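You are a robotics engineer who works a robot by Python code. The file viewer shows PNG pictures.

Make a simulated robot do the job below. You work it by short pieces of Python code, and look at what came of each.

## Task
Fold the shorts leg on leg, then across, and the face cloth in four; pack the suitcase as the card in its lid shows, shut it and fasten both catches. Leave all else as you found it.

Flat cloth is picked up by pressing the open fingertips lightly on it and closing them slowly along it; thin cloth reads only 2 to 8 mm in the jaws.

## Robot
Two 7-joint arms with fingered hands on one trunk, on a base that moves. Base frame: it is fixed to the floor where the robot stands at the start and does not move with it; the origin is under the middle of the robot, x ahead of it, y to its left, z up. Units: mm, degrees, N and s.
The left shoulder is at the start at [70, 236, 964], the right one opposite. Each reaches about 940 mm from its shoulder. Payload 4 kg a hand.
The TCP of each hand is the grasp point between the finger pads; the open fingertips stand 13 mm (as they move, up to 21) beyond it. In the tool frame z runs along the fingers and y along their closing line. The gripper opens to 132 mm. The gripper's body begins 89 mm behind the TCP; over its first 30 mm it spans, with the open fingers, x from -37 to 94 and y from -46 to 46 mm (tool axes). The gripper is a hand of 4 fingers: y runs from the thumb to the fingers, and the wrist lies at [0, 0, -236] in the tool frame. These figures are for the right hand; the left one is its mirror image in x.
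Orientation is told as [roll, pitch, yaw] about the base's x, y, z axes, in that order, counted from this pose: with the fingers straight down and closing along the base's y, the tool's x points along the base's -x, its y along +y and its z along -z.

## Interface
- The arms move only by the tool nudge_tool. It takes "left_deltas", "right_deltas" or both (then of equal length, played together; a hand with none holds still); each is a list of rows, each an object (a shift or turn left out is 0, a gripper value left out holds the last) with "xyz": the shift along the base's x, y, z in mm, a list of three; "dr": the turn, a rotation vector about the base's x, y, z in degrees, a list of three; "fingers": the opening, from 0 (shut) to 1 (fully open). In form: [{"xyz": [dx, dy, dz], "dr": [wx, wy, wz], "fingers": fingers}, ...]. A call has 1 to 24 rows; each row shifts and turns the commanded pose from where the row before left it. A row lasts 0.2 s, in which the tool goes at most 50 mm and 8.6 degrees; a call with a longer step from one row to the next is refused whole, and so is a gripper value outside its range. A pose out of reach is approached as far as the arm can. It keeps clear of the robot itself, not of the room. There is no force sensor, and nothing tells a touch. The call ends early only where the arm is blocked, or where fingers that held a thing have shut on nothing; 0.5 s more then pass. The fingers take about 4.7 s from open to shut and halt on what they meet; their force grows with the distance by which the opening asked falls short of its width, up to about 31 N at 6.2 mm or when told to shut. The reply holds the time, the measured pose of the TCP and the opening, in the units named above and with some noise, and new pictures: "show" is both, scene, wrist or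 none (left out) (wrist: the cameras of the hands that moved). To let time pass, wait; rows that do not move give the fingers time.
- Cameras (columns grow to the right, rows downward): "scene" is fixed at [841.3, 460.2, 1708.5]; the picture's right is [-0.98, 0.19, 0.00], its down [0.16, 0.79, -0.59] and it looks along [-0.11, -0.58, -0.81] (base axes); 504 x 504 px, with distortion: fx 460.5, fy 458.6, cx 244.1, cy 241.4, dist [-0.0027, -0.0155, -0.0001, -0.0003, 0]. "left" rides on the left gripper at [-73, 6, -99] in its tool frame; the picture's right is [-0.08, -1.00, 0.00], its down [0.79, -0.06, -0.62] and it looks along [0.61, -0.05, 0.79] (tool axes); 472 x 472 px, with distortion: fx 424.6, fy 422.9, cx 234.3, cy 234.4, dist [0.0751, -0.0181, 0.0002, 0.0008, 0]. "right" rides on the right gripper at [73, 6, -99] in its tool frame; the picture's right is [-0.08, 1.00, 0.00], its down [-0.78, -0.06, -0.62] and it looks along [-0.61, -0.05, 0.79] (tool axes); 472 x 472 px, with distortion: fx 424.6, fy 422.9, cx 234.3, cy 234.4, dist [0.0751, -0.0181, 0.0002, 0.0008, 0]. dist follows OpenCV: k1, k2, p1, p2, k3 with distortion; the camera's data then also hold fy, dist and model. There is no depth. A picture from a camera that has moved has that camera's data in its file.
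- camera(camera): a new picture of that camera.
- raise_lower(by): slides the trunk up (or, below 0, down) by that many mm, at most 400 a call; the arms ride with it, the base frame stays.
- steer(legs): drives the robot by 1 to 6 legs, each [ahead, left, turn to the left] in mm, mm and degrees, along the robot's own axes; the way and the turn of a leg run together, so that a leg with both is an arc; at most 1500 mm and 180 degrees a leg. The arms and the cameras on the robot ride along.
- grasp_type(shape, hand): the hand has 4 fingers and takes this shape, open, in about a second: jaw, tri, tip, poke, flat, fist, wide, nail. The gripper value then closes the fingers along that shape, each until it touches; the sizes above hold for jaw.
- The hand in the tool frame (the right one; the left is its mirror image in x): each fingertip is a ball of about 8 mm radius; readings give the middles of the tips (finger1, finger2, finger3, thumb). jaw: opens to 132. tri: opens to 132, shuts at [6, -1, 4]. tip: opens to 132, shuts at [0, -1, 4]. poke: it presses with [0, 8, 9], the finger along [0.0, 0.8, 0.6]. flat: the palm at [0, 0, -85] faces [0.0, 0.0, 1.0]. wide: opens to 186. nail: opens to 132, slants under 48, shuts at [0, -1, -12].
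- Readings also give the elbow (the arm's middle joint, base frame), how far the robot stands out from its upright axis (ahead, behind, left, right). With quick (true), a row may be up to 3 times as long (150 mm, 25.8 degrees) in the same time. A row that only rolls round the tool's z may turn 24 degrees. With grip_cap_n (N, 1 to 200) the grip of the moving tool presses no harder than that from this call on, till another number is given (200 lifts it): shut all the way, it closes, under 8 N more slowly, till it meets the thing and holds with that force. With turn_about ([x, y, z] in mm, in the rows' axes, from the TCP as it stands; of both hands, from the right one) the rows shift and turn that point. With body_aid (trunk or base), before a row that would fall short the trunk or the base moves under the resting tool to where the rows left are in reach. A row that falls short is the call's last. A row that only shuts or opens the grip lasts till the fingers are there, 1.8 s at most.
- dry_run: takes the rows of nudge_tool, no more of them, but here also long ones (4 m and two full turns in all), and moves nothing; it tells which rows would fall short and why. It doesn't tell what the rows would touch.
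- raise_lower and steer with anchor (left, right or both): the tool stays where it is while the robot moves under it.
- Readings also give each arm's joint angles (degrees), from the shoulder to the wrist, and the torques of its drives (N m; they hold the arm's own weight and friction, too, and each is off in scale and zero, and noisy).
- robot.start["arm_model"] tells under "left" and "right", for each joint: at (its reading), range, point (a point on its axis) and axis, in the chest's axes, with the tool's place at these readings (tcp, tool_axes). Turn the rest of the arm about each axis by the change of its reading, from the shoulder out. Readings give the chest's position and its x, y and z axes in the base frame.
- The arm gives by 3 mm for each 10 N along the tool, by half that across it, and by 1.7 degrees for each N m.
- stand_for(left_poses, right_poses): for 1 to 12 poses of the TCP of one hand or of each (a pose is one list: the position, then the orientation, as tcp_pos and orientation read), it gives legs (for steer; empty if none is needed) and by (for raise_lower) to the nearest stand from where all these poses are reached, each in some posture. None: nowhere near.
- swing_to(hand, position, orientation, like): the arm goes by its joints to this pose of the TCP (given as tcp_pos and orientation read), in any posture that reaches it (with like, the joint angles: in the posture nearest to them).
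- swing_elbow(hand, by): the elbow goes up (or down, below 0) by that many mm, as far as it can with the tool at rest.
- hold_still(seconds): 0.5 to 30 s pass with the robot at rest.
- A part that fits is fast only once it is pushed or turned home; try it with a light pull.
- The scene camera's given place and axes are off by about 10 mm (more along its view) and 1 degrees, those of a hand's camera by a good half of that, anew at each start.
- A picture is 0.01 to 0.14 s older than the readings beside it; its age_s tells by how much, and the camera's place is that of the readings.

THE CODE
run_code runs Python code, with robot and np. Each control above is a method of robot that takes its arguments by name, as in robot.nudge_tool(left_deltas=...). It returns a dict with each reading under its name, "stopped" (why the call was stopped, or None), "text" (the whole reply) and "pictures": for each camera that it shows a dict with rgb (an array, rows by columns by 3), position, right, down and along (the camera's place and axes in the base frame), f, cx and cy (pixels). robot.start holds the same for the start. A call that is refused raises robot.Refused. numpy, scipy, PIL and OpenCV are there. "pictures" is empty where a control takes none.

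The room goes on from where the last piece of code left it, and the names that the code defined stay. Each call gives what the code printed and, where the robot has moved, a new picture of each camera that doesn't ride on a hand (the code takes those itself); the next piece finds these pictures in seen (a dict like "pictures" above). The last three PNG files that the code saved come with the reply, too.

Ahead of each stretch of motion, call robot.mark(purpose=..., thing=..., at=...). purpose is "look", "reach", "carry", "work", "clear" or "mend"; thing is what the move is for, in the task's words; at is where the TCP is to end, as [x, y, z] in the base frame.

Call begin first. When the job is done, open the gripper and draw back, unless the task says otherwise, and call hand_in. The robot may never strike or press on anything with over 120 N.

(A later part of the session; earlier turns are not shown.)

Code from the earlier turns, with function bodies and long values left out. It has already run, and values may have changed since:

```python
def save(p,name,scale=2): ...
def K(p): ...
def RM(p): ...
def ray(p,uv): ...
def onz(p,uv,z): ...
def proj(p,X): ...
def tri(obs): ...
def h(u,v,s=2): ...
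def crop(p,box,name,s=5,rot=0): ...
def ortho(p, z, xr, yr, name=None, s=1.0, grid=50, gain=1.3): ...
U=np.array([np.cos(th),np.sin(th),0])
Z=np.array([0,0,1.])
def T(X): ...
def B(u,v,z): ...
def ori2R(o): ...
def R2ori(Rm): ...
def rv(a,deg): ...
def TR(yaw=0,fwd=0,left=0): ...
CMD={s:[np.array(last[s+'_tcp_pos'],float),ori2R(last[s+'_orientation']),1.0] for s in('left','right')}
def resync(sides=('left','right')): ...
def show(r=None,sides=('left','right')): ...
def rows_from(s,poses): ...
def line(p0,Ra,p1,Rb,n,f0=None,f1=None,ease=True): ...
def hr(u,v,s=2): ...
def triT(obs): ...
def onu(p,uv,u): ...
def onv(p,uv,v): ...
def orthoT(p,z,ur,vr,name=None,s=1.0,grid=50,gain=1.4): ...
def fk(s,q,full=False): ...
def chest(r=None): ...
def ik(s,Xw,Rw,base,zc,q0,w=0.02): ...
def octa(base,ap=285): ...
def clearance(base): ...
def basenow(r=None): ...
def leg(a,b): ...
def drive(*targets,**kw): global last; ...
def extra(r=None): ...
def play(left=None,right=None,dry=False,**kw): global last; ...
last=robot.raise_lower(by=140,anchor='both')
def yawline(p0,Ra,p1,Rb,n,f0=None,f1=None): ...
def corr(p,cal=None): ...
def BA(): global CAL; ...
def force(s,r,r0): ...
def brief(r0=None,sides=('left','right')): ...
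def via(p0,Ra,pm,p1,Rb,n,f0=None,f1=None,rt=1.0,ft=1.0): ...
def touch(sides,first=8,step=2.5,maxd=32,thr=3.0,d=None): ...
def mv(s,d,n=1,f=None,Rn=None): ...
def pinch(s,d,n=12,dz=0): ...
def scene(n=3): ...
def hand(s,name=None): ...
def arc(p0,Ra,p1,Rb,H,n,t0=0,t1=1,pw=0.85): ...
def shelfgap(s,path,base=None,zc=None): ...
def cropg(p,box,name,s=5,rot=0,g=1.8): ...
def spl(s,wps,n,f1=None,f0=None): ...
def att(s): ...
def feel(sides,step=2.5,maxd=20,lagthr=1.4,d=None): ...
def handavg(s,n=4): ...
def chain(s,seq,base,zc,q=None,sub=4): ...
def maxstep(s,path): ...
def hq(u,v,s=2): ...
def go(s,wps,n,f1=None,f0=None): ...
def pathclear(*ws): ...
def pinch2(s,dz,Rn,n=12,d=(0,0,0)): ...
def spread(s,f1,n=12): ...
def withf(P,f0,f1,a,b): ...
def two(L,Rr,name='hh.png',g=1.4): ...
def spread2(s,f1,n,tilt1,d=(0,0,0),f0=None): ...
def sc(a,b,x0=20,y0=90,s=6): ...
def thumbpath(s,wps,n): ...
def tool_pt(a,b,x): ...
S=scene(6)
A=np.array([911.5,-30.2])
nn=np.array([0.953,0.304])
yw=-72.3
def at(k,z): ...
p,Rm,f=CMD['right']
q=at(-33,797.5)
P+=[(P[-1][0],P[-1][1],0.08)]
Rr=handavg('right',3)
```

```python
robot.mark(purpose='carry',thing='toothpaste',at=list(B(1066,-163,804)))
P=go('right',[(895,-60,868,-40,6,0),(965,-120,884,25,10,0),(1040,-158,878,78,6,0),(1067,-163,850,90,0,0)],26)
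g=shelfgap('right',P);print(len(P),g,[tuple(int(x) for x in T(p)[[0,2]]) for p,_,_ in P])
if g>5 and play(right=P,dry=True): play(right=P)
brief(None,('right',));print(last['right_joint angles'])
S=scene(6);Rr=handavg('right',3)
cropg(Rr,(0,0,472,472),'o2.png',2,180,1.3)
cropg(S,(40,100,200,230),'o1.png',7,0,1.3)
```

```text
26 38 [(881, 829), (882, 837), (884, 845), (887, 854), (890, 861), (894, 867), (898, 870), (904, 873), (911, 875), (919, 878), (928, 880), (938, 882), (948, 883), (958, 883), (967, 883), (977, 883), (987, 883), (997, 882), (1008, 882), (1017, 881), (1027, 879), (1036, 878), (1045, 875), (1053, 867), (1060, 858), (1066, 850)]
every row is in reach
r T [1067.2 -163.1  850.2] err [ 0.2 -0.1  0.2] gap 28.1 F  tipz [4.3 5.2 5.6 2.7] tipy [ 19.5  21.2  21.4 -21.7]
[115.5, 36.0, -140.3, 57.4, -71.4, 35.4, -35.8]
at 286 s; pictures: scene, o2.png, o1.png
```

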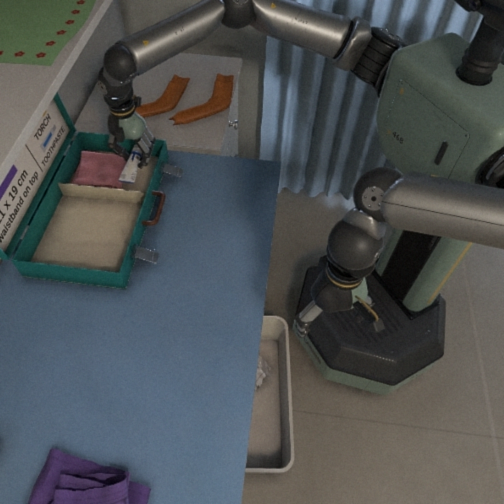

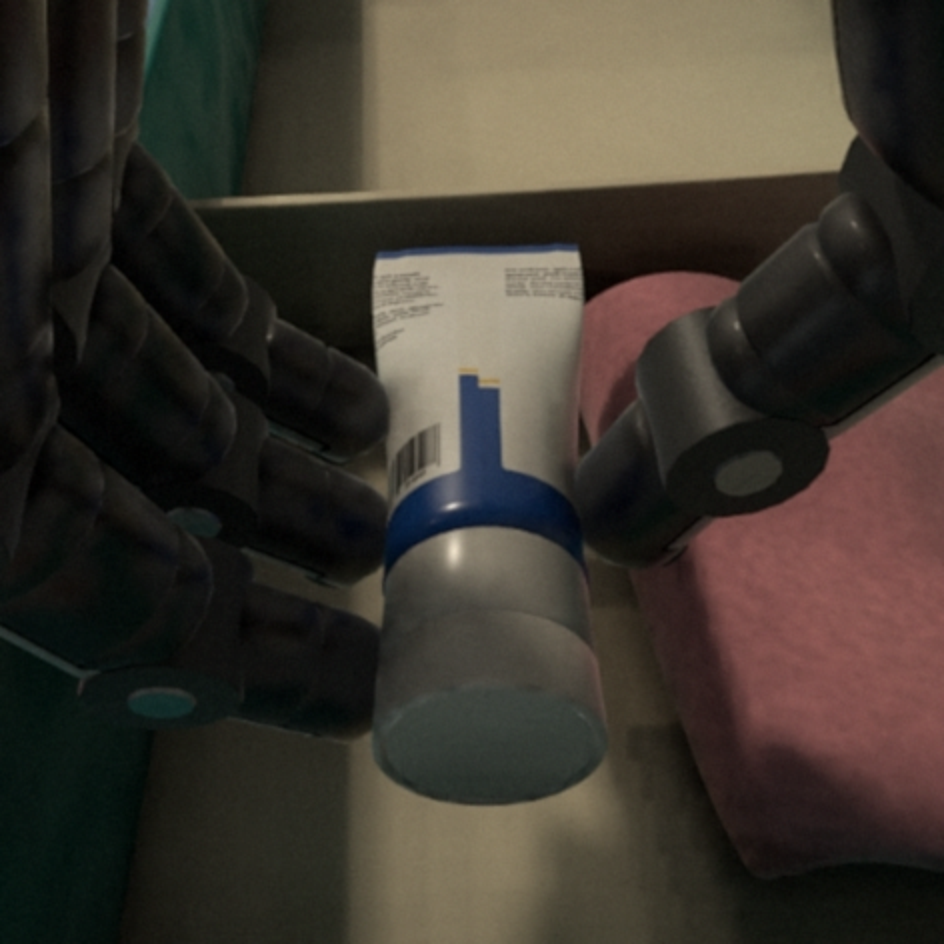

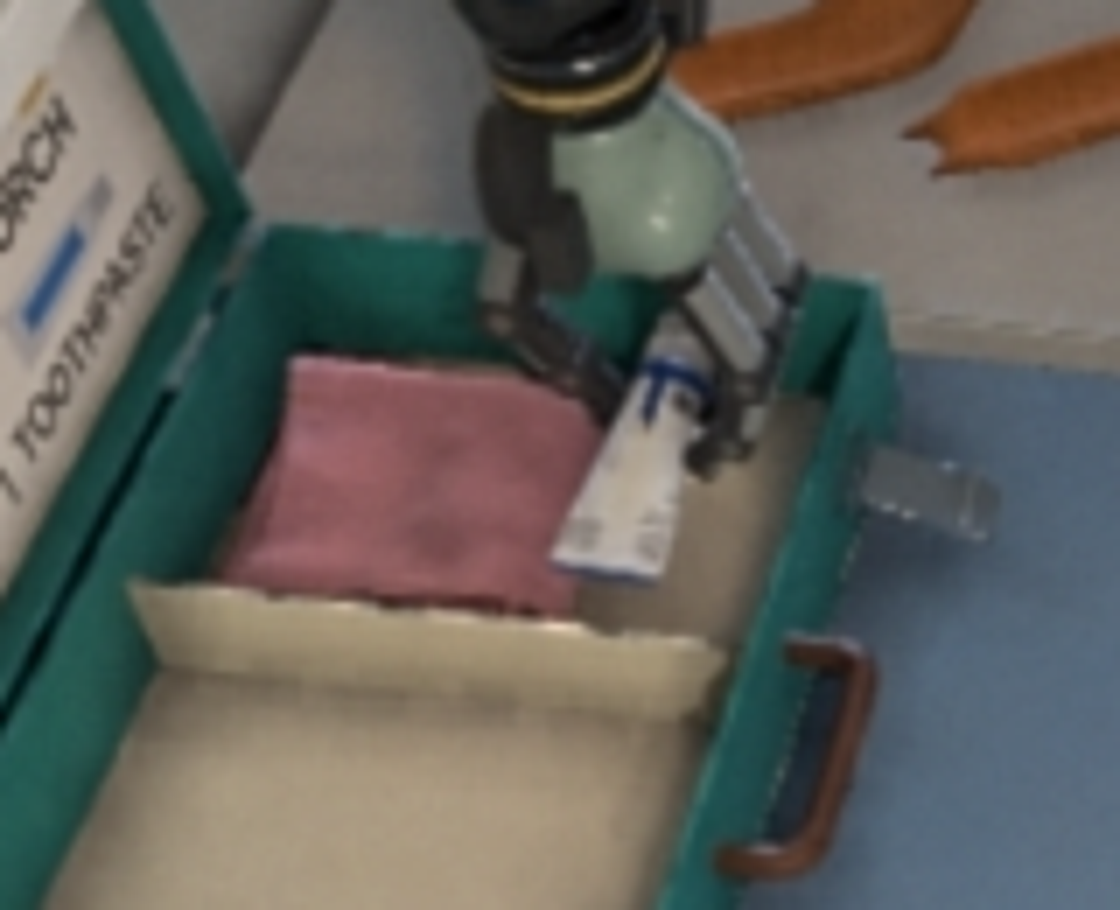

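```python
for nm,uv,z in (('wall',(150,740),788),('wall',(122,935),788),('wall',(245,190),788),('wall',(262,20),788),('crease',(690,730),800),('crease',(745,865),798),('crease',(585,400),803),('divider top',(700,180),835)): print(nm,T(onz(Rr,hr(*uv),z)))
print(triT([(Rr,hr(748,872)),(S,sc(612,420,40,100,7))]))
```

```text
wall [1004.1 -168.2  788. ]
wall [1005.3 -200.6  788. ]
wall [1005.5    9.3  788. ]
wall [1002.8  120.5  788. ]
crease [1103.  -178.6  800. ]
crease [1107.1 -200.1  798. ]
crease [1095.8 -101.9  803. ]
divider top [1123.6  -67.4  835. ]
(array([1109. , -200.4,  795.1]), [0.9, 0.9])
at 286 s; pictures: none, as the robot has not moved
```

```python
P=go('right',[(1067,-163,808,90,-2,0)],5)
play(right=P)
r0=feel(('right',),2.5,12,1.0)
robot.mark(purpose='clear',thing='toothpaste',at=list(CMD['right'][0]))
p,Rm,f=CMD['right']
play(right=line(p,Rm,p+U*2+Z*1.5,Rm,1,0.28,0.28)+[(p+U*2+Z*1.5,Rm,0.28)]*2)
brief(r0,('right',))
Rr=handavg('right',3);cropg(Rr,(0,0,472,472),'o2.png',2,180,1.5)
```

```text
r cmd [1067.  -163.   805.5] lag 0.3 F [-0.4 -0.6  0.8]
r cmd [1067. -163.  803.] lag 0.1 F [-0.4 -0.6  1.6]
r cmd [1067.  -163.   800.5] lag 1.3 F [-0.2 -0.5  2.6]
r T [1068.4 -163.4  802.6] err [-0.6 -0.4  0.6] gap 36.8 F [-0.4  0.4  0.7] tipz [5.9 5.5 4.7 2.6] tipy [ 25.9  26.3  26.5 -28.5]
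at 290 s; pictures: scene, o2.png
```

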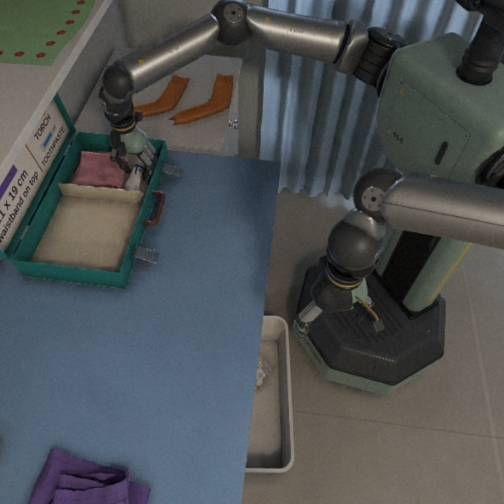

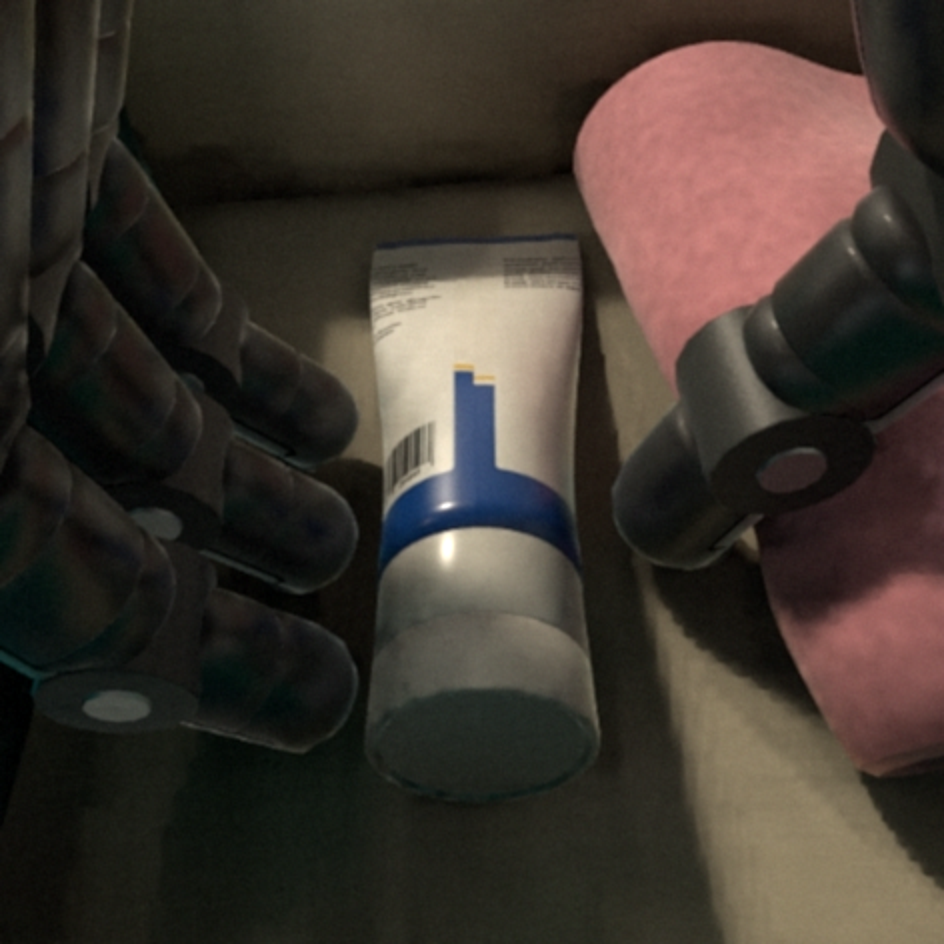

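```python
robot.mark(purpose='work',thing='toothpaste',at=list(B(1053,-128,818)))
P=thumbpath('right',[(1096,-163,828,88,0,2,0.28),(1094,-160,822,40,3,16,0.32),(1092,-157,803,0,3,28,0.35)],[3,7,6])
P2=thumbpath('right',[(1092,-157,803,0,3,28,0.35)],1)
g=shelfgap('right',P);print(g,maxstep('right',P))
if g>5 and play(right=P,dry=True): play(right=P)
brief(None,('right',));print(last['right_joint angles'])
S=scene(6);Rr=handavg('right',3)
cropg(Rr,(0,0,472,472),'o2.png',2,180,1.3)
cropg(S,(40,100,200,230),'o1.png',7,0,1.3)
```

```text
73 (np.float64(9.7), np.float64(7.2))
every row is in reach
r T [1091.1 -129.9  822.1] err [-0.8 -0.7  0.9] gap 44.8 F  tipz [6.1 5.5 6.  3.5] tipy [ 30.6  31.3  31.5 -31.5]
[97.5, 56.5, -104.0, 61.0, -62.4, 25.8, 48.3]
at 294 s; pictures: scene, o2.png, o1.png
```

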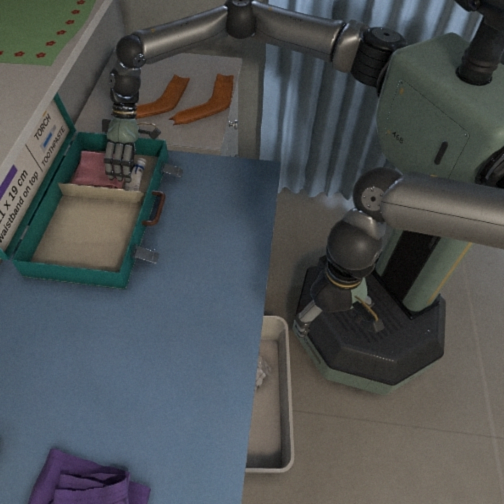

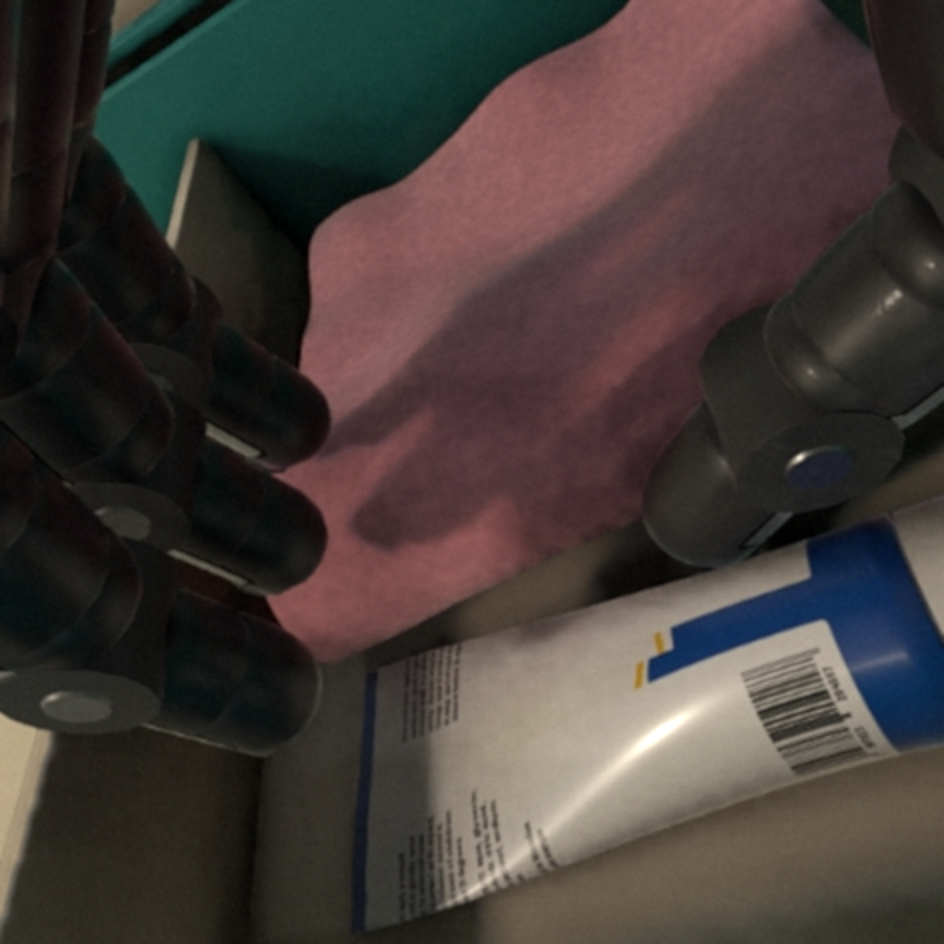

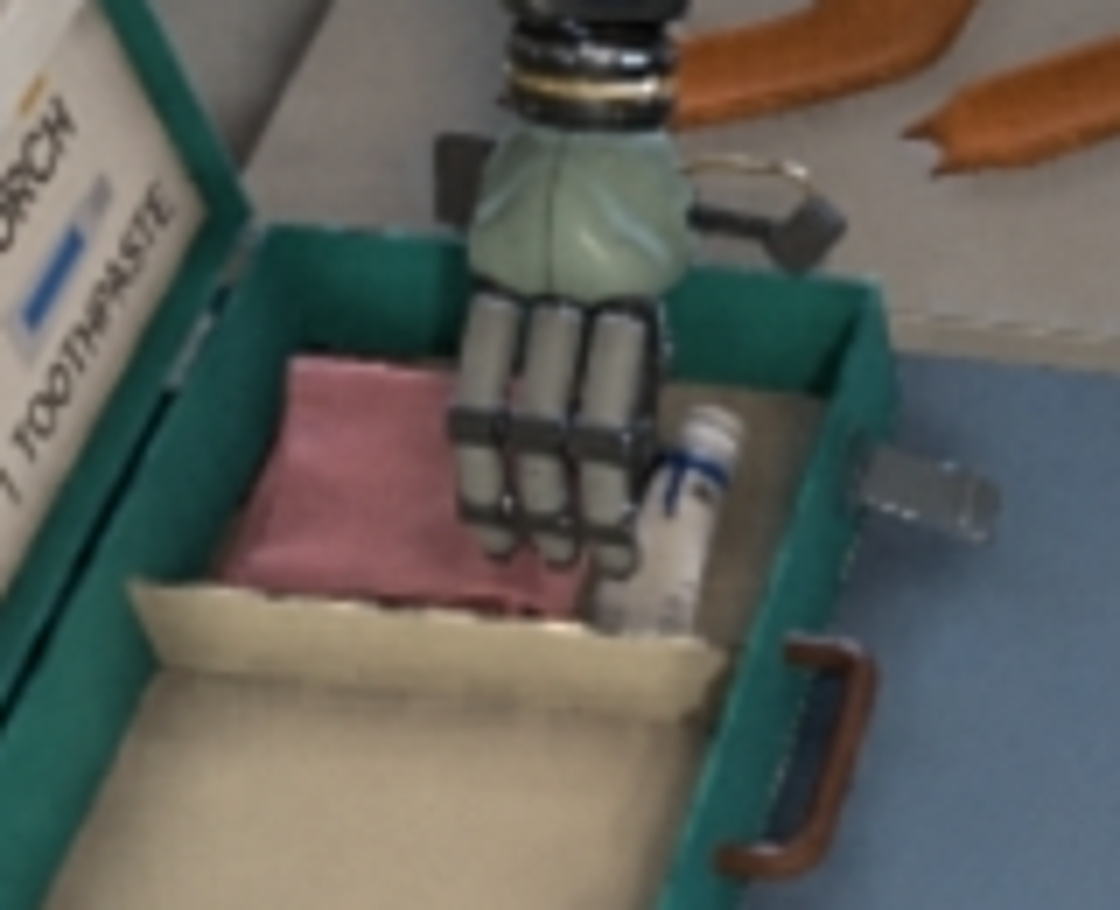

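```python
play(right=mv('right',(-41,0,-1),7))
brief(None,('right',))
robot.mark(purpose='clear',thing='toothpaste',at=list(B(1050,-130,885)))
P=go('right',[(1056,-129,840,0,4,27),(1050,-128,890,0,8,22)],5)
print(shelfgap('right',P));play(right=P)
S=scene(6);Rr=handavg('right',3)
cropg(Rr,(0,0,472,472),'o2.png',2,180,1.3)
cropg(S,(40,100,200,230),'o1.png',7,0,1.3)
orthoT(Rr,801,(980,1270),(-260,-30),'o3.png',3.5,20,1.5)
```

```text
r T [1050.  -129.5  820.4] err [-0.9 -0.4  0.2] gap 44.9 F  tipz [6.1 5.5 6.  4.1] tipy [ 30.6  31.3  31.5 -33.3]
32
at 297 s; pictures: scene, o2.png, o1.png, o3.png
```

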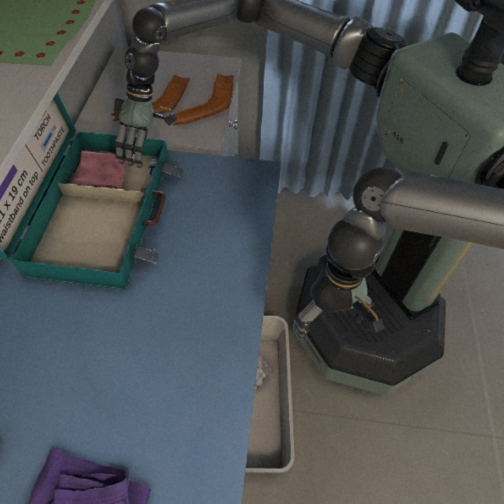

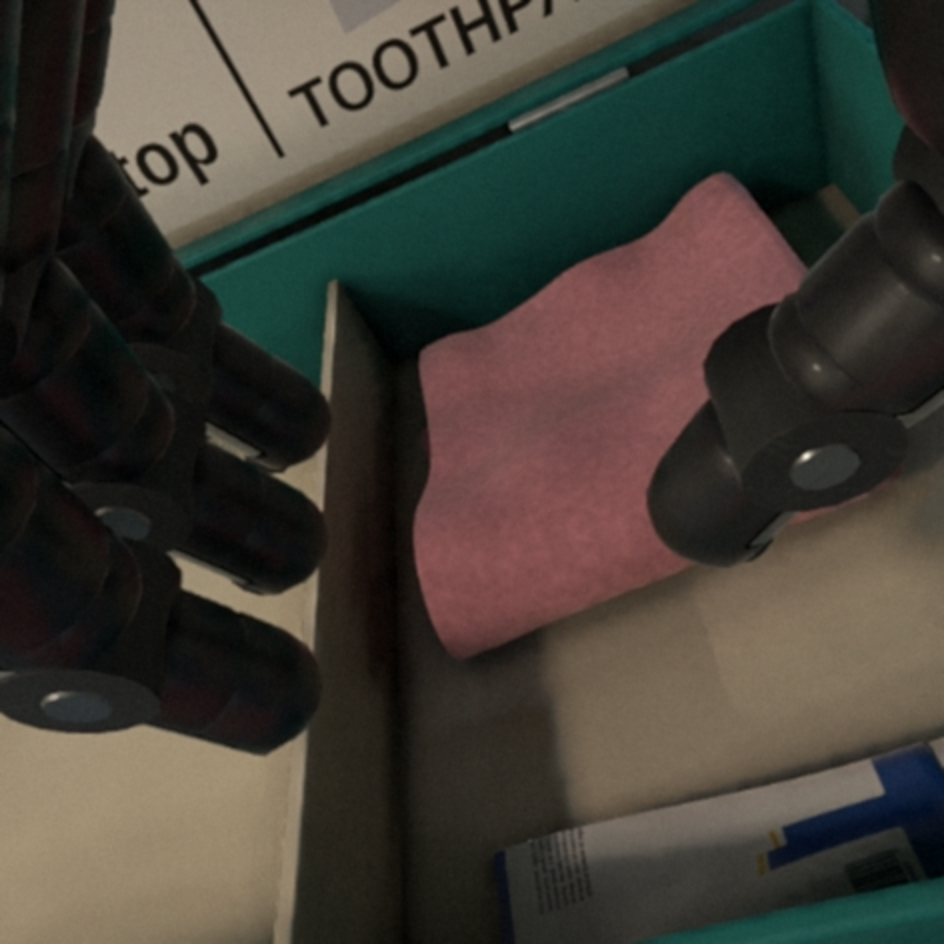

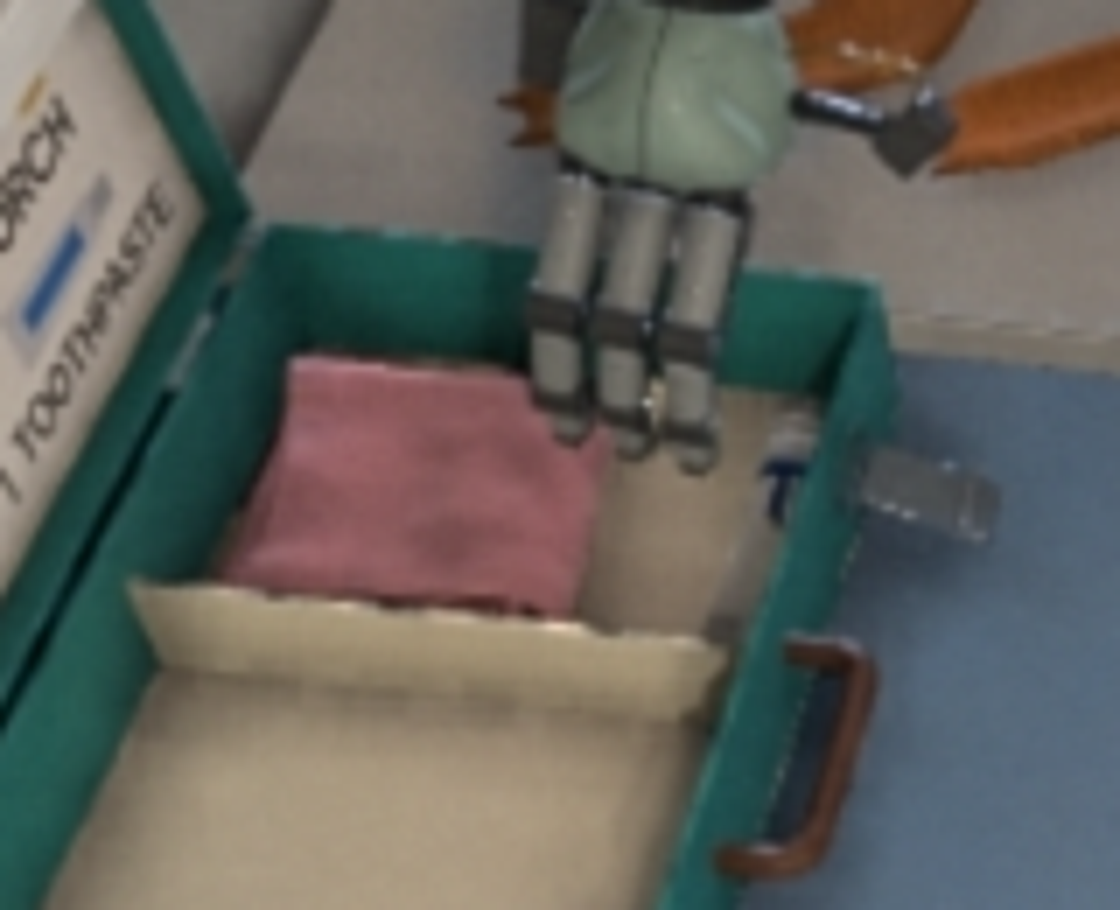

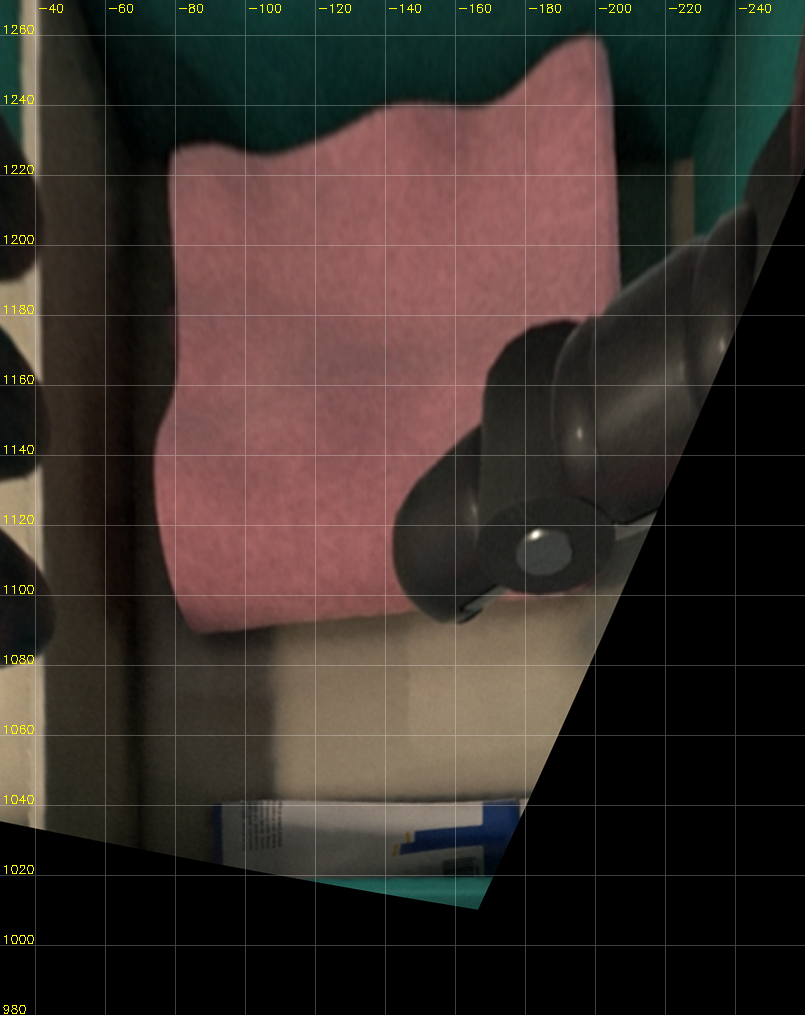

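```python
orthoT(S,802,(780,1240),(480,820),'o1.png',2.5,20,1.5)
zc=last['chest position'][2];print(zc,basenow(),att('left'),last['left_joint angles'])
for base,z in (((372,690,15),1040),((372,690,10),1040),((372,690,15),1104)):
    print(base,z,clearance(base))
    chain('left',[(800,880,900,45,20,-45),(930,800,790,0,0,-85),(930,728,785,0,0,-85),(930,750,785,0,0,-85),(930,700,900,0,0,-70),(900,680,1000,20,15,-45),(850,650,1000,70,40,-15)],base,z)
    chain('right',[(850,520,930,-30,15,0),(1163,605,860,-98,14,0),(1163,605,800,-98,14,0),(900,450,900,-20,14,0)],base,z,q=[115,30,-120,90,-60,10,70])
```

```text
1103.2 (np.float64(278.06062685159026), np.float64(-169.84916189048644), 36.2) (np.float64(554.6753305966535), np.float64(294.79232966190483), np.float64(949.4), np.float64(126.50057915494158), np.float64(0.3601210123927612), np.float64(0.017677528288461832)) [135.6, 36.5, -123.6, 110.2, -74.1, 31.5, -22.4]
(372, 690, 15) 1040 (18, array([690., 635.]))
   [800. 880. 900.  45.  20. -45.] [ 143.5   52.3 -145.   129.3  -13.6   20.5  -58. ] 16.1 [ 457.4 1229.8 1207.6]
   [930. 800. 790.   0.   0. -85.] [  80.8   27.9 -120.6   69.1   32.6   60.3  -90.4] 0 [ 642.4 1149.9  974.5]
   [930. 728. 785.   0.   0. -85.] [  81.1   21.8 -121.6   71.3   31.    52.3  -92. ] 0 [ 664.1 1119.6  973.6]
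   [930. 750. 785.   0.   0. -85.] [  80.9   23.7 -121.5   70.8   31.5   54.6  -91.7] 0 [ 657.6 1129.3  973.5]
   [930. 700. 900.   0.   0. -70.] [ 106.    21.3 -125.7   85.9   16.9   43.4  -85.2] 0 [ 663.1 1118.  1115.4]
   [ 900.  680. 1000.   20.   15.  -45.] [ 135.4   18.4 -122.1  103.2  -10.1   27.1  -56.4] 0 [ 594.2 1080.8 1270.1]
   [ 850.  650. 1000.   70.   40.  -15.] [ 154.5   -0.2 -109.8  115.5  -41.6    6.6    6.7] 0 [ 536.8  945.8 1349.8]
   [850. 520. 930. -30.  15.   0.] [ 159.6   52.8 -131.7  135.3  -76.2   24.2  117.5] 80.0 [ 661.3  251.9 1247.9]
   [1163.  605.  860.  -98.   14.    0.] [ 117.    17.2 -135.7   53.6  -64.7   31.6  151. ] 0 [ 819.6  481.5 1175. ]
   [1163.  605.  800.  -98.   14.    0.] [ 112.1   19.1 -134.5   56.4  -60.3   26.2  153.9] 0 [ 829.9  473.  1147.1]
   [900. 450. 900. -20.  14.   0.] [ 161.5   60.1 -145.   126.5  -77.1   17.4   89.6] 0 [ 654.5  219.2 1211.3]
(372, 690, 10) 1040 (17, array([551., 419.]))
   [800. 880. 900.  45.  20. -45.] [ 146.9   62.9 -145.   132.9  -22.8   19.3  -59.9] 5.6 [ 459.6 1250.1 1172.9]
   [930. 800. 790.   0.   0. -85.] [  82.1   35.9 -121.8   75.5   31.2   57.8  -93.4] 0 [ 653.1 1163.7  984.3]
   [930. 728. 785.   0.   0. -85.] [  82.1   29.6 -122.2   77.6   29.6   49.6  -94.9] 0 [ 676.9 1133.4  981.5]
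   [930. 750. 785.   0.   0. -85.] [  82.1   31.5 -122.2   77.    30.1   52.1  -94.6] 0 [ 669.8 1143.1  982. ]
   [930. 700. 900.   0.   0. -70.] [ 107.3   29.2 -126.    91.6   13.5   41.1  -88. ] 0 [ 673.6 1131.8 1117.5]
   [ 900.  680. 1000.   20.   15.  -45.] [ 136.1   25.1 -122.1  107.5  -14.6   24.9  -57.3] 0 [ 609.4 1096.4 1264.3]
   [ 850.  650. 1000.   70.   40.  -15.] [ 154.1    3.6 -110.5  118.8  -45.3    5.8    8.6] 0 [ 557.3  954.2 1349.7]
   [850. 520. 930. -30.  15.   0.] [ 154.7   46.5 -128.9  131.6  -71.6   23.9  116.7] 47.6 [ 645.   260.  1264.4]
   [1163.  605.  860.  -98.   14.    0.] [ 114.     6.9 -139.    43.9  -62.5   38.7  149.8] 0 [ 804.4  505.2 1161.2]
   [1163.  605.  800.  -98.   14.    0.] [ 109.3    9.1 -136.7   47.1  -58.7   32.2  152.6] 0 [ 814.   494.3 1134.6]
   [900. 450. 900. -20.  14.   0.] [ 157.2   50.7 -145.   123.5  -67.6   19.6   90.6] 0 [ 635.8  236.  1246.6]
(372, 690, 15) 1104 (18, array([690., 635.]))
   [800. 880. 900.  45.  20. -45.] [ 132.8   52.4 -145.   128.8  -11.6   14.   -65.3] 38.5 [ 484.3 1237.4 1239.8]
   [930. 800. 790.   0.   0. -85.] [  72.1   24.4 -117.1   59.9   30.2   64.7  -96. ] 0 [ 642.9 1128.5  991.1]
   [930. 728. 785.   0.   0. -85.] [  72.4   18.6 -118.7   62.    28.9   56.8  -97.3] 0 [ 661.3 1098.7  989. ]
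   [930. 750. 785.   0.   0. -85.] [  72.3   20.4 -118.4   61.4   29.4   59.2  -97. ] 0 [ 655.7 1108.1  989.1]
   [930. 700. 900.   0.   0. -70.] [  98.8   20.4 -125.5   83.2   15.1   42.8  -92.1] 0 [ 672.8 1114.7 1138.5]
   [ 900.  680. 1000.   20.   15.  -45.] [ 127.8   18.9 -121.6  105.7  -12.2   20.   -62.2] 0 [ 620.2 1090.3 1298.9]
   [ 850.  650. 1000.   70.   40.  -15.] [ 145.2   -2.8 -109.2  118.5  -46.    -4.2    7.9] 0 [ 585.9  942.6 1382.9]
   [850. 520. 930. -30.  15.   0.] [ 150.1   55.  -132.5  139.1  -73.7   13.   120.7] 50.5 [ 690.3  250.3 1283.2]
   [1163.  605.  860.  -98.   14.    0.] [ 110.9   19.6 -132.1   55.7  -61.9   24.5  152.5] 0 [ 831.7  471.2 1205. ]
   [1163.  605.  800.  -98.   14.    0.] [ 105.2   20.1 -132.    55.7  -57.4   20.7  154.1] 0 [ 839.8  470.7 1172.7]
   [900. 450. 900. -20.  14.   0.] [ 152.4   63.8 -145.   129.   -73.8    7.6   91. ] 0 [ 673.9  212.4 1242.9]
at 297 s; pictures: o1.png
```

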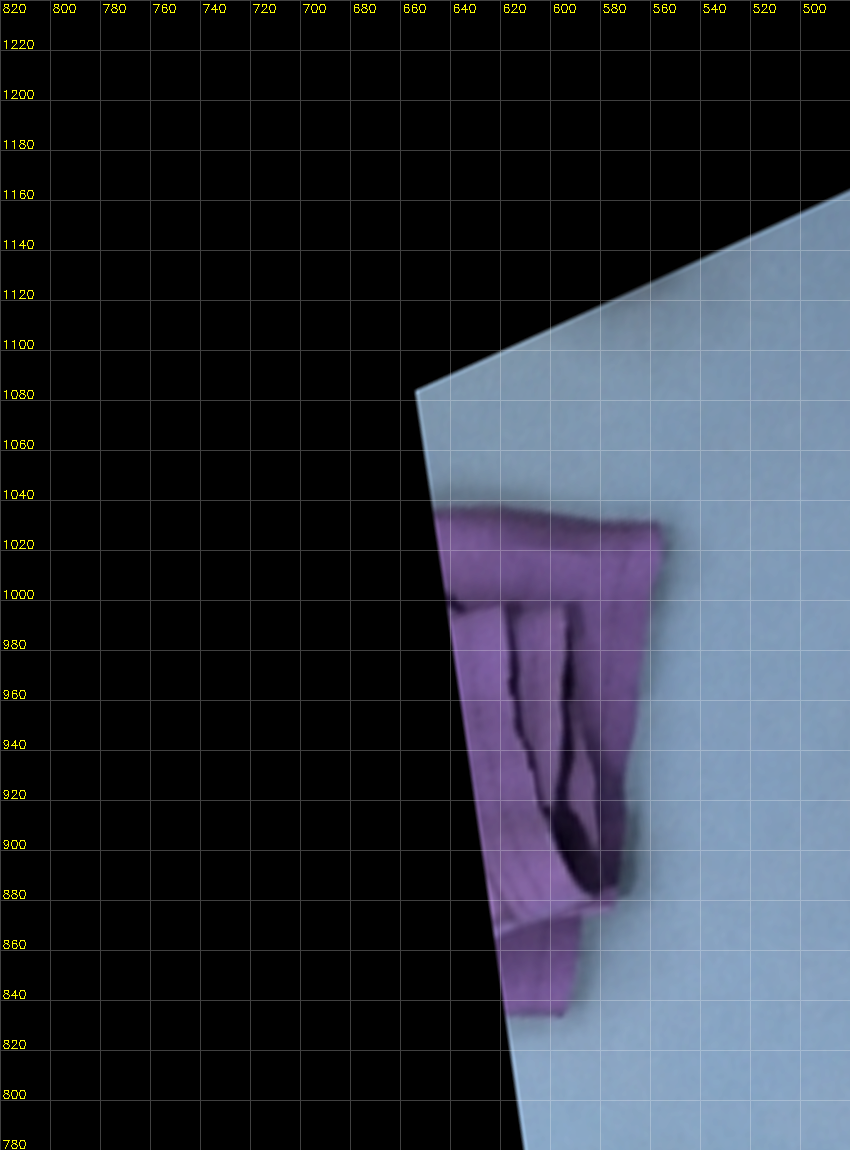

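```python
robot.mark(purpose='reach',thing='torch',at=list(B(1163,605,800)))
P=go('right',[(1000,-110,915,-30,12,14),(925,-70,930,-72,14,5)],10,f1=0.55,f0=0.35)
g=shelfgap('right',P);print(g)
if g>5 and play(right=P,dry=True): play(right=P)
for W in ([(222,40,20),(222,560,8),(372,695,12)],[(218,60,15),(215,600,5),(372,695,12)],[(215,60,15),(205,580,10),(290,690,12),(372,695,12)]):
    print(W,pathclear(basenow(),*W))
```

```text
27
every row is in reach
[(222, 40, 20), (222, 560, 8), (372, 695, 12)] [17, 15, 14]
[(218, 60, 15), (215, 600, 5), (372, 695, 12)] [18, 26, 14]
[(215, 60, 15), (205, 580, 10), (290, 690, 12), (372, 695, 12)] [18, 31, 81, 14]
at 300 s; pictures: scene
```

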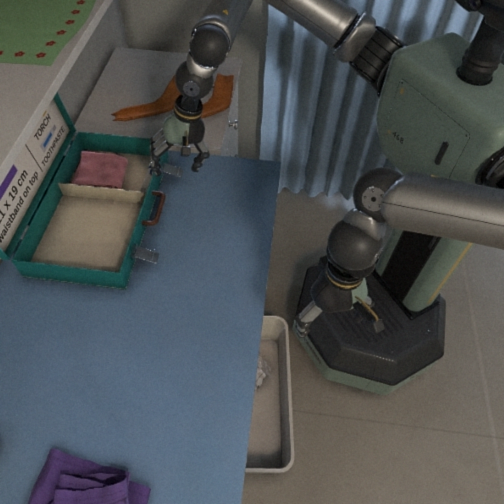

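```python
W=[(205,-60,15),(195,610,5),(355,705,14)]
print(pathclear(basenow(),*W))
drive(*W)
print(att('right'),att('left'))
Rr=handavg('right',3);L=handavg('left',3);two(L,Rr,'hh.png',1.1)
```

```text
[22, 44, 34]
[[-18.529713753989522, 131.38218690279044, -21.200000000000003], [106.63149085546486, 662.3980978865675, -10.0], [173.6637045842287, 67.35874428612604, 9.0]] -> [355.2 700.3  14.4] (34, array([690., 680.])) None
(np.float64(989.8767073329557), np.float64(550.5141544771269), np.float64(931.2), np.float64(-94.54869767499552), np.float64(14.678715773586534), np.float64(-0.8540181441199013)) (np.float64(785.3892736423231), np.float64(1025.508585457764), np.float64(950.0), np.float64(104.400200549034), np.float64(0.3154438493825763), np.float64(-0.022250651755048395))
at 307 s; pictures: scene, hh.png
```

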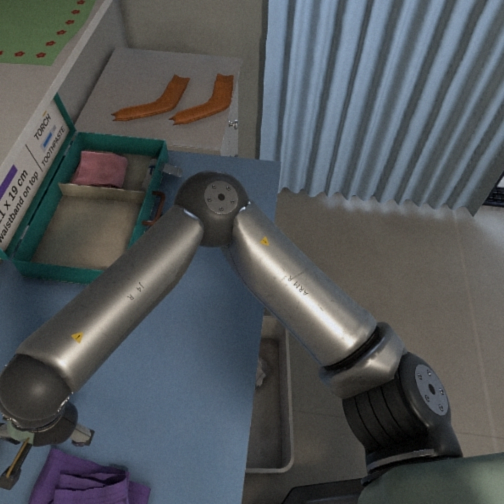

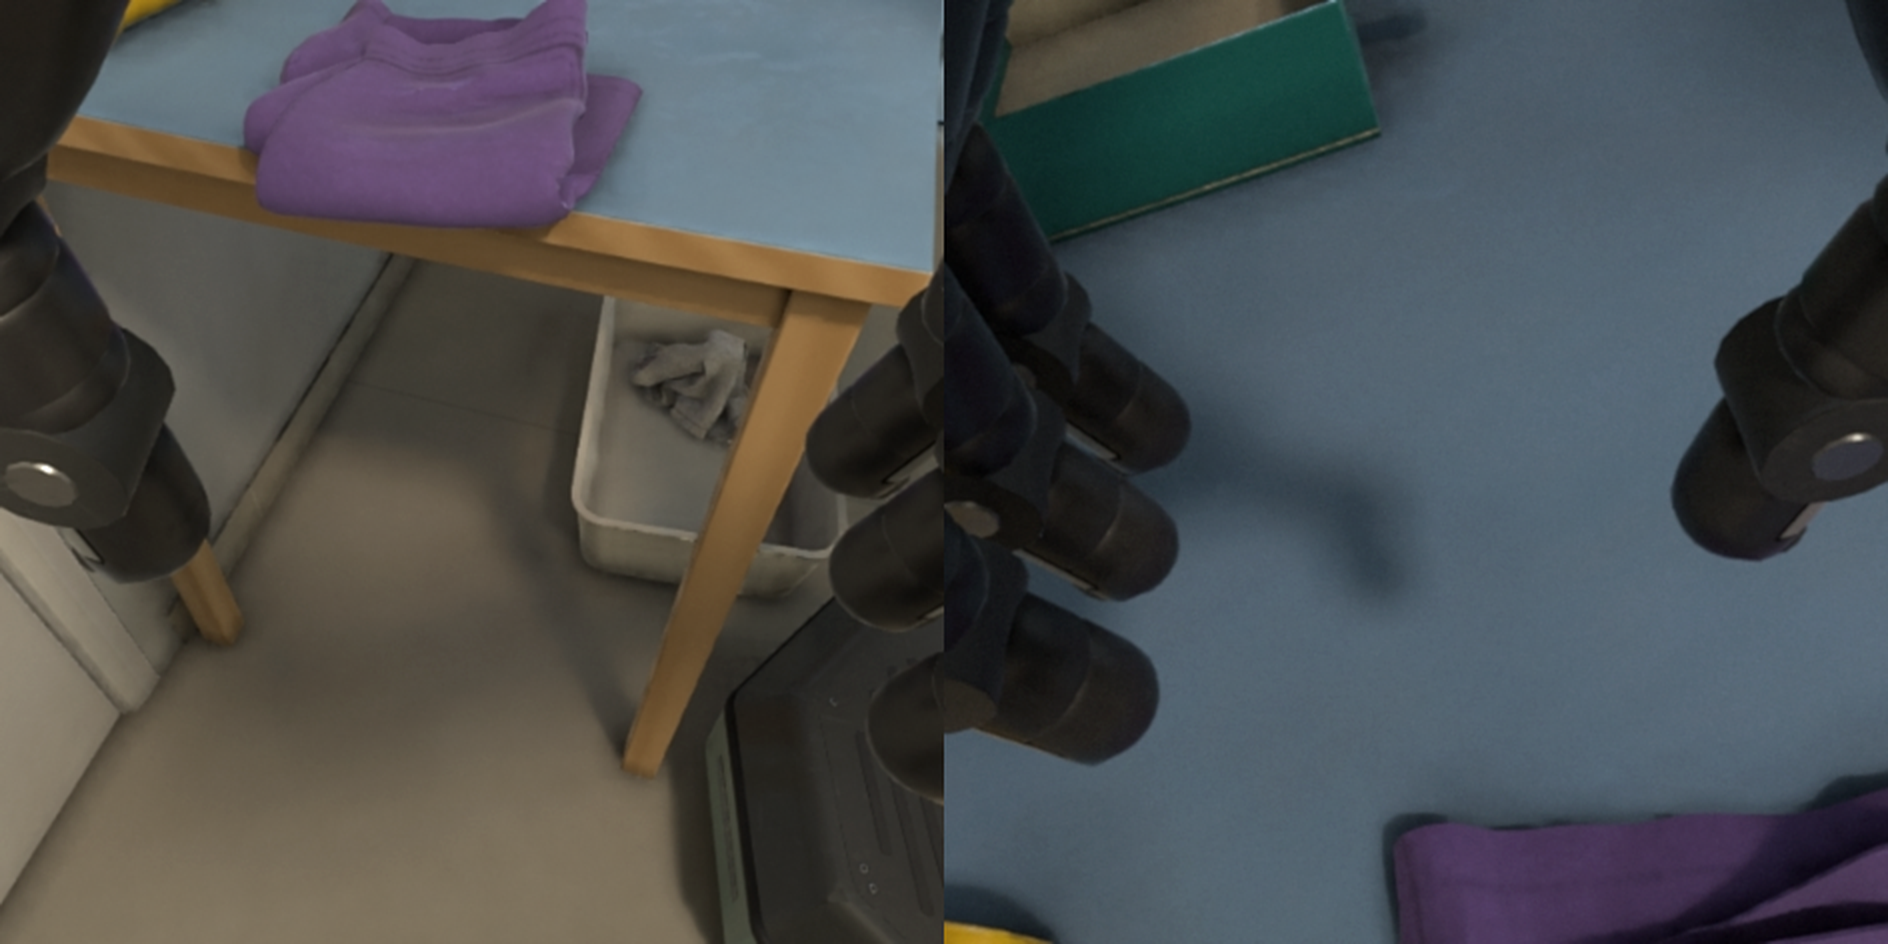

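```python
robot.mark(purpose='reach',thing='torch and shorts',at=list(B(1163,605,800)))
pl=go('left',[(860,930,880,55,8,-42),(926,830,803,0,6,-85)],18,f1=0.75,f0=0.68)
pr=go('right',[(1090,590,905,-97,14,0),(1152,612,858,-98,12,0)],len(pl))
if play(left=pl,right=pr,dry=True): play(left=pl,right=pr)
brief();print(last['left_joint angles'],last['right_joint angles'])
Rr=handavg('right',3);L=handavg('left',3);two(L,Rr,'hh.png',1.2)
orthoT(Rr,802,(1080,1240),(500,720),'o1.png',4,20,1.2)
```

```text
every row is in reach
l T [926.1 831.7 802.5] err [ 0.1  1.7 -0.5] gap 97.3 F  tipz [5.8 5.3 5.  3.2] tipy [ 56.7  57.3  56.6 -59.3]
r T [1153.   611.7  856.9] err [ 1.  -0.3 -1.1] gap 72.0 F  tipz [5.  5.3 5.4 3.9] tipy [ 44.   45.1  43.7 -44.6]
[72.3, 33.3, -109.3, 70.1, 14.9, 58.8, -108.1] [108.1, 17.7, -127.3, 49.1, -67.5, 24.4, 146.7]
at 312 s; pictures: scene, hh.png, o1.png
```

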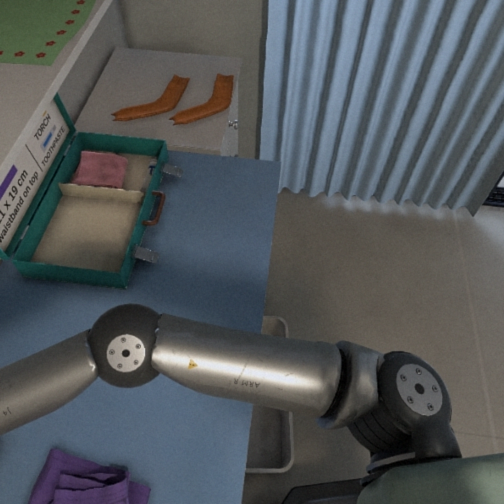

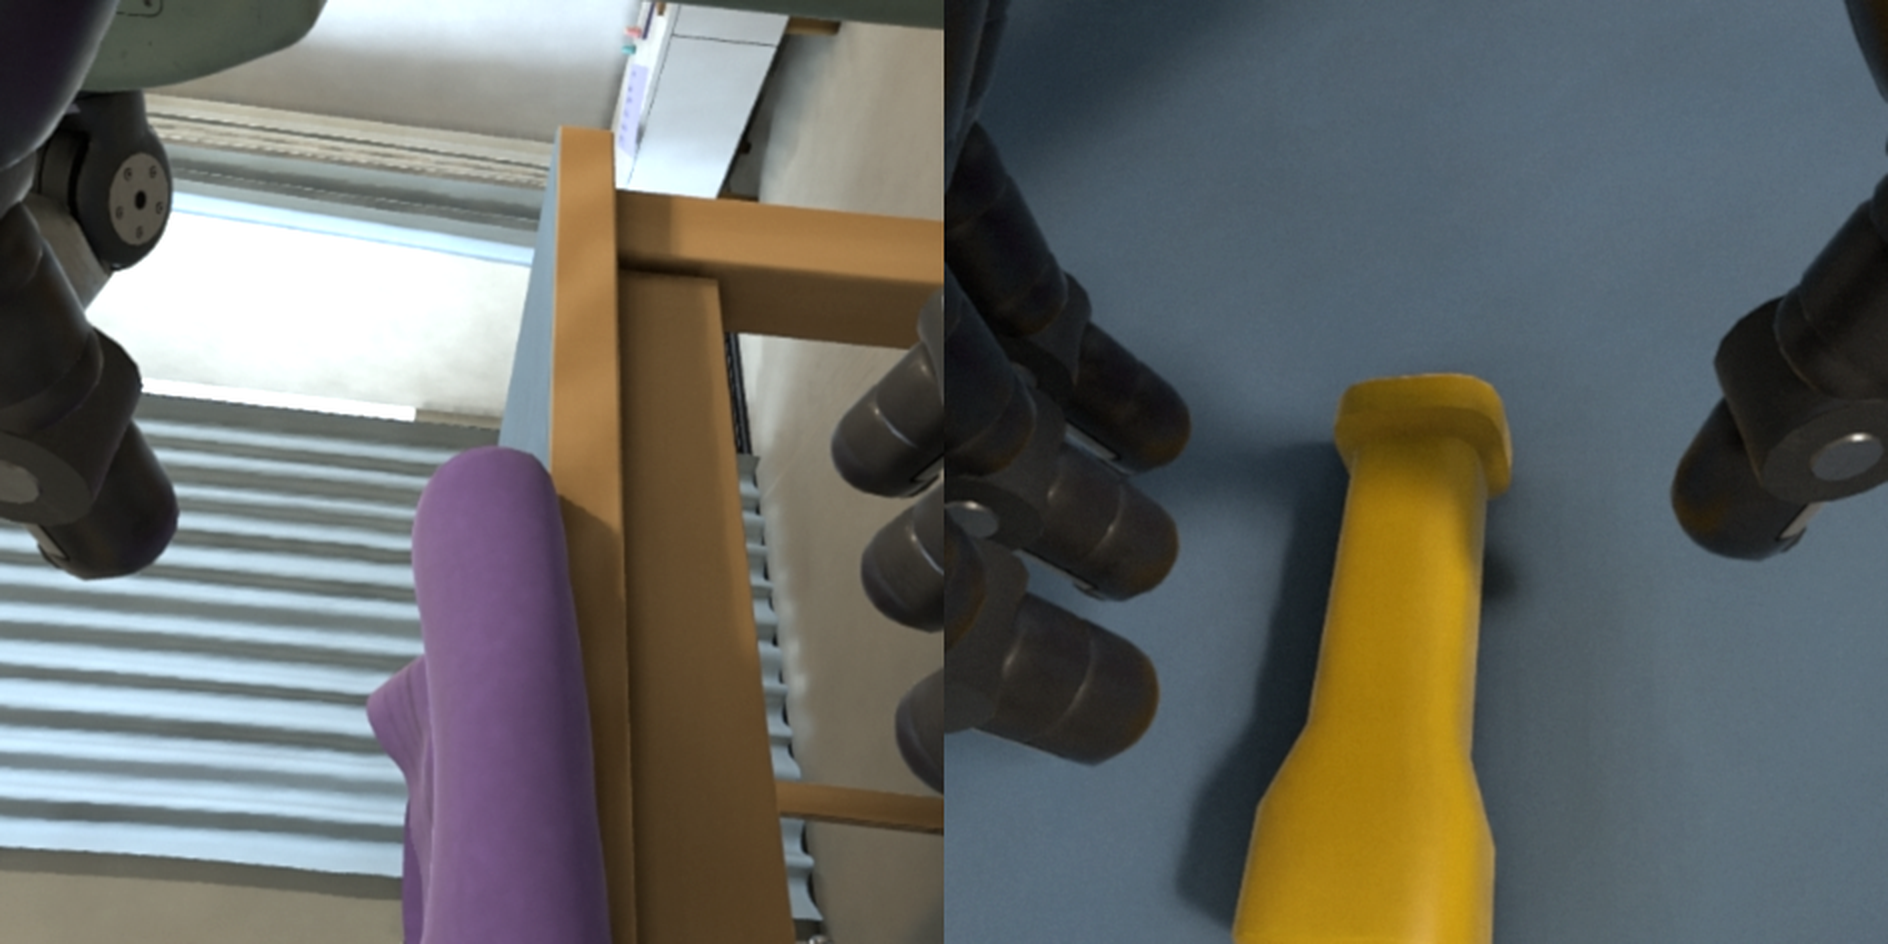

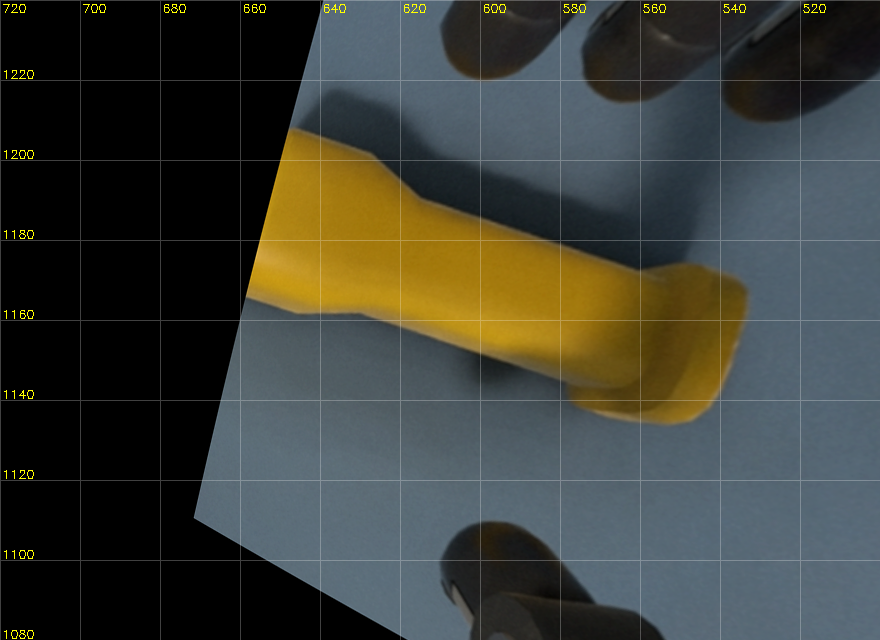

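```python
P=go('right',[(1166,604,828,-106,13,-4),(1168.5,602.5,805,-107,13,-4)],7,f1=0.38,f0=0.55)
p,Rm,_=P[-1]
P+=line(p,Rm,p-Z*1.0,Rm,4,0.38,0.2,ease=False)+[(p-Z*1.0,Rm,0.08)]
if play(right=P,dry=True): play(right=P,grip_cap_n=18)
brief(None,('right',))
Rr=handavg('right',3);L=handavg('left',3);two(L,Rr,'hh.png',1.2)
```

```text
every row is in reach
r T [1170.1  601.4  803.7] err [ 1.6 -1.1 -0.3] gap 30.2 F  tipz [4.  4.  4.5 0.7] tipy [ 23.1  23.4  23.3 -17.9]
at 315 s; pictures: scene, hh.png
```

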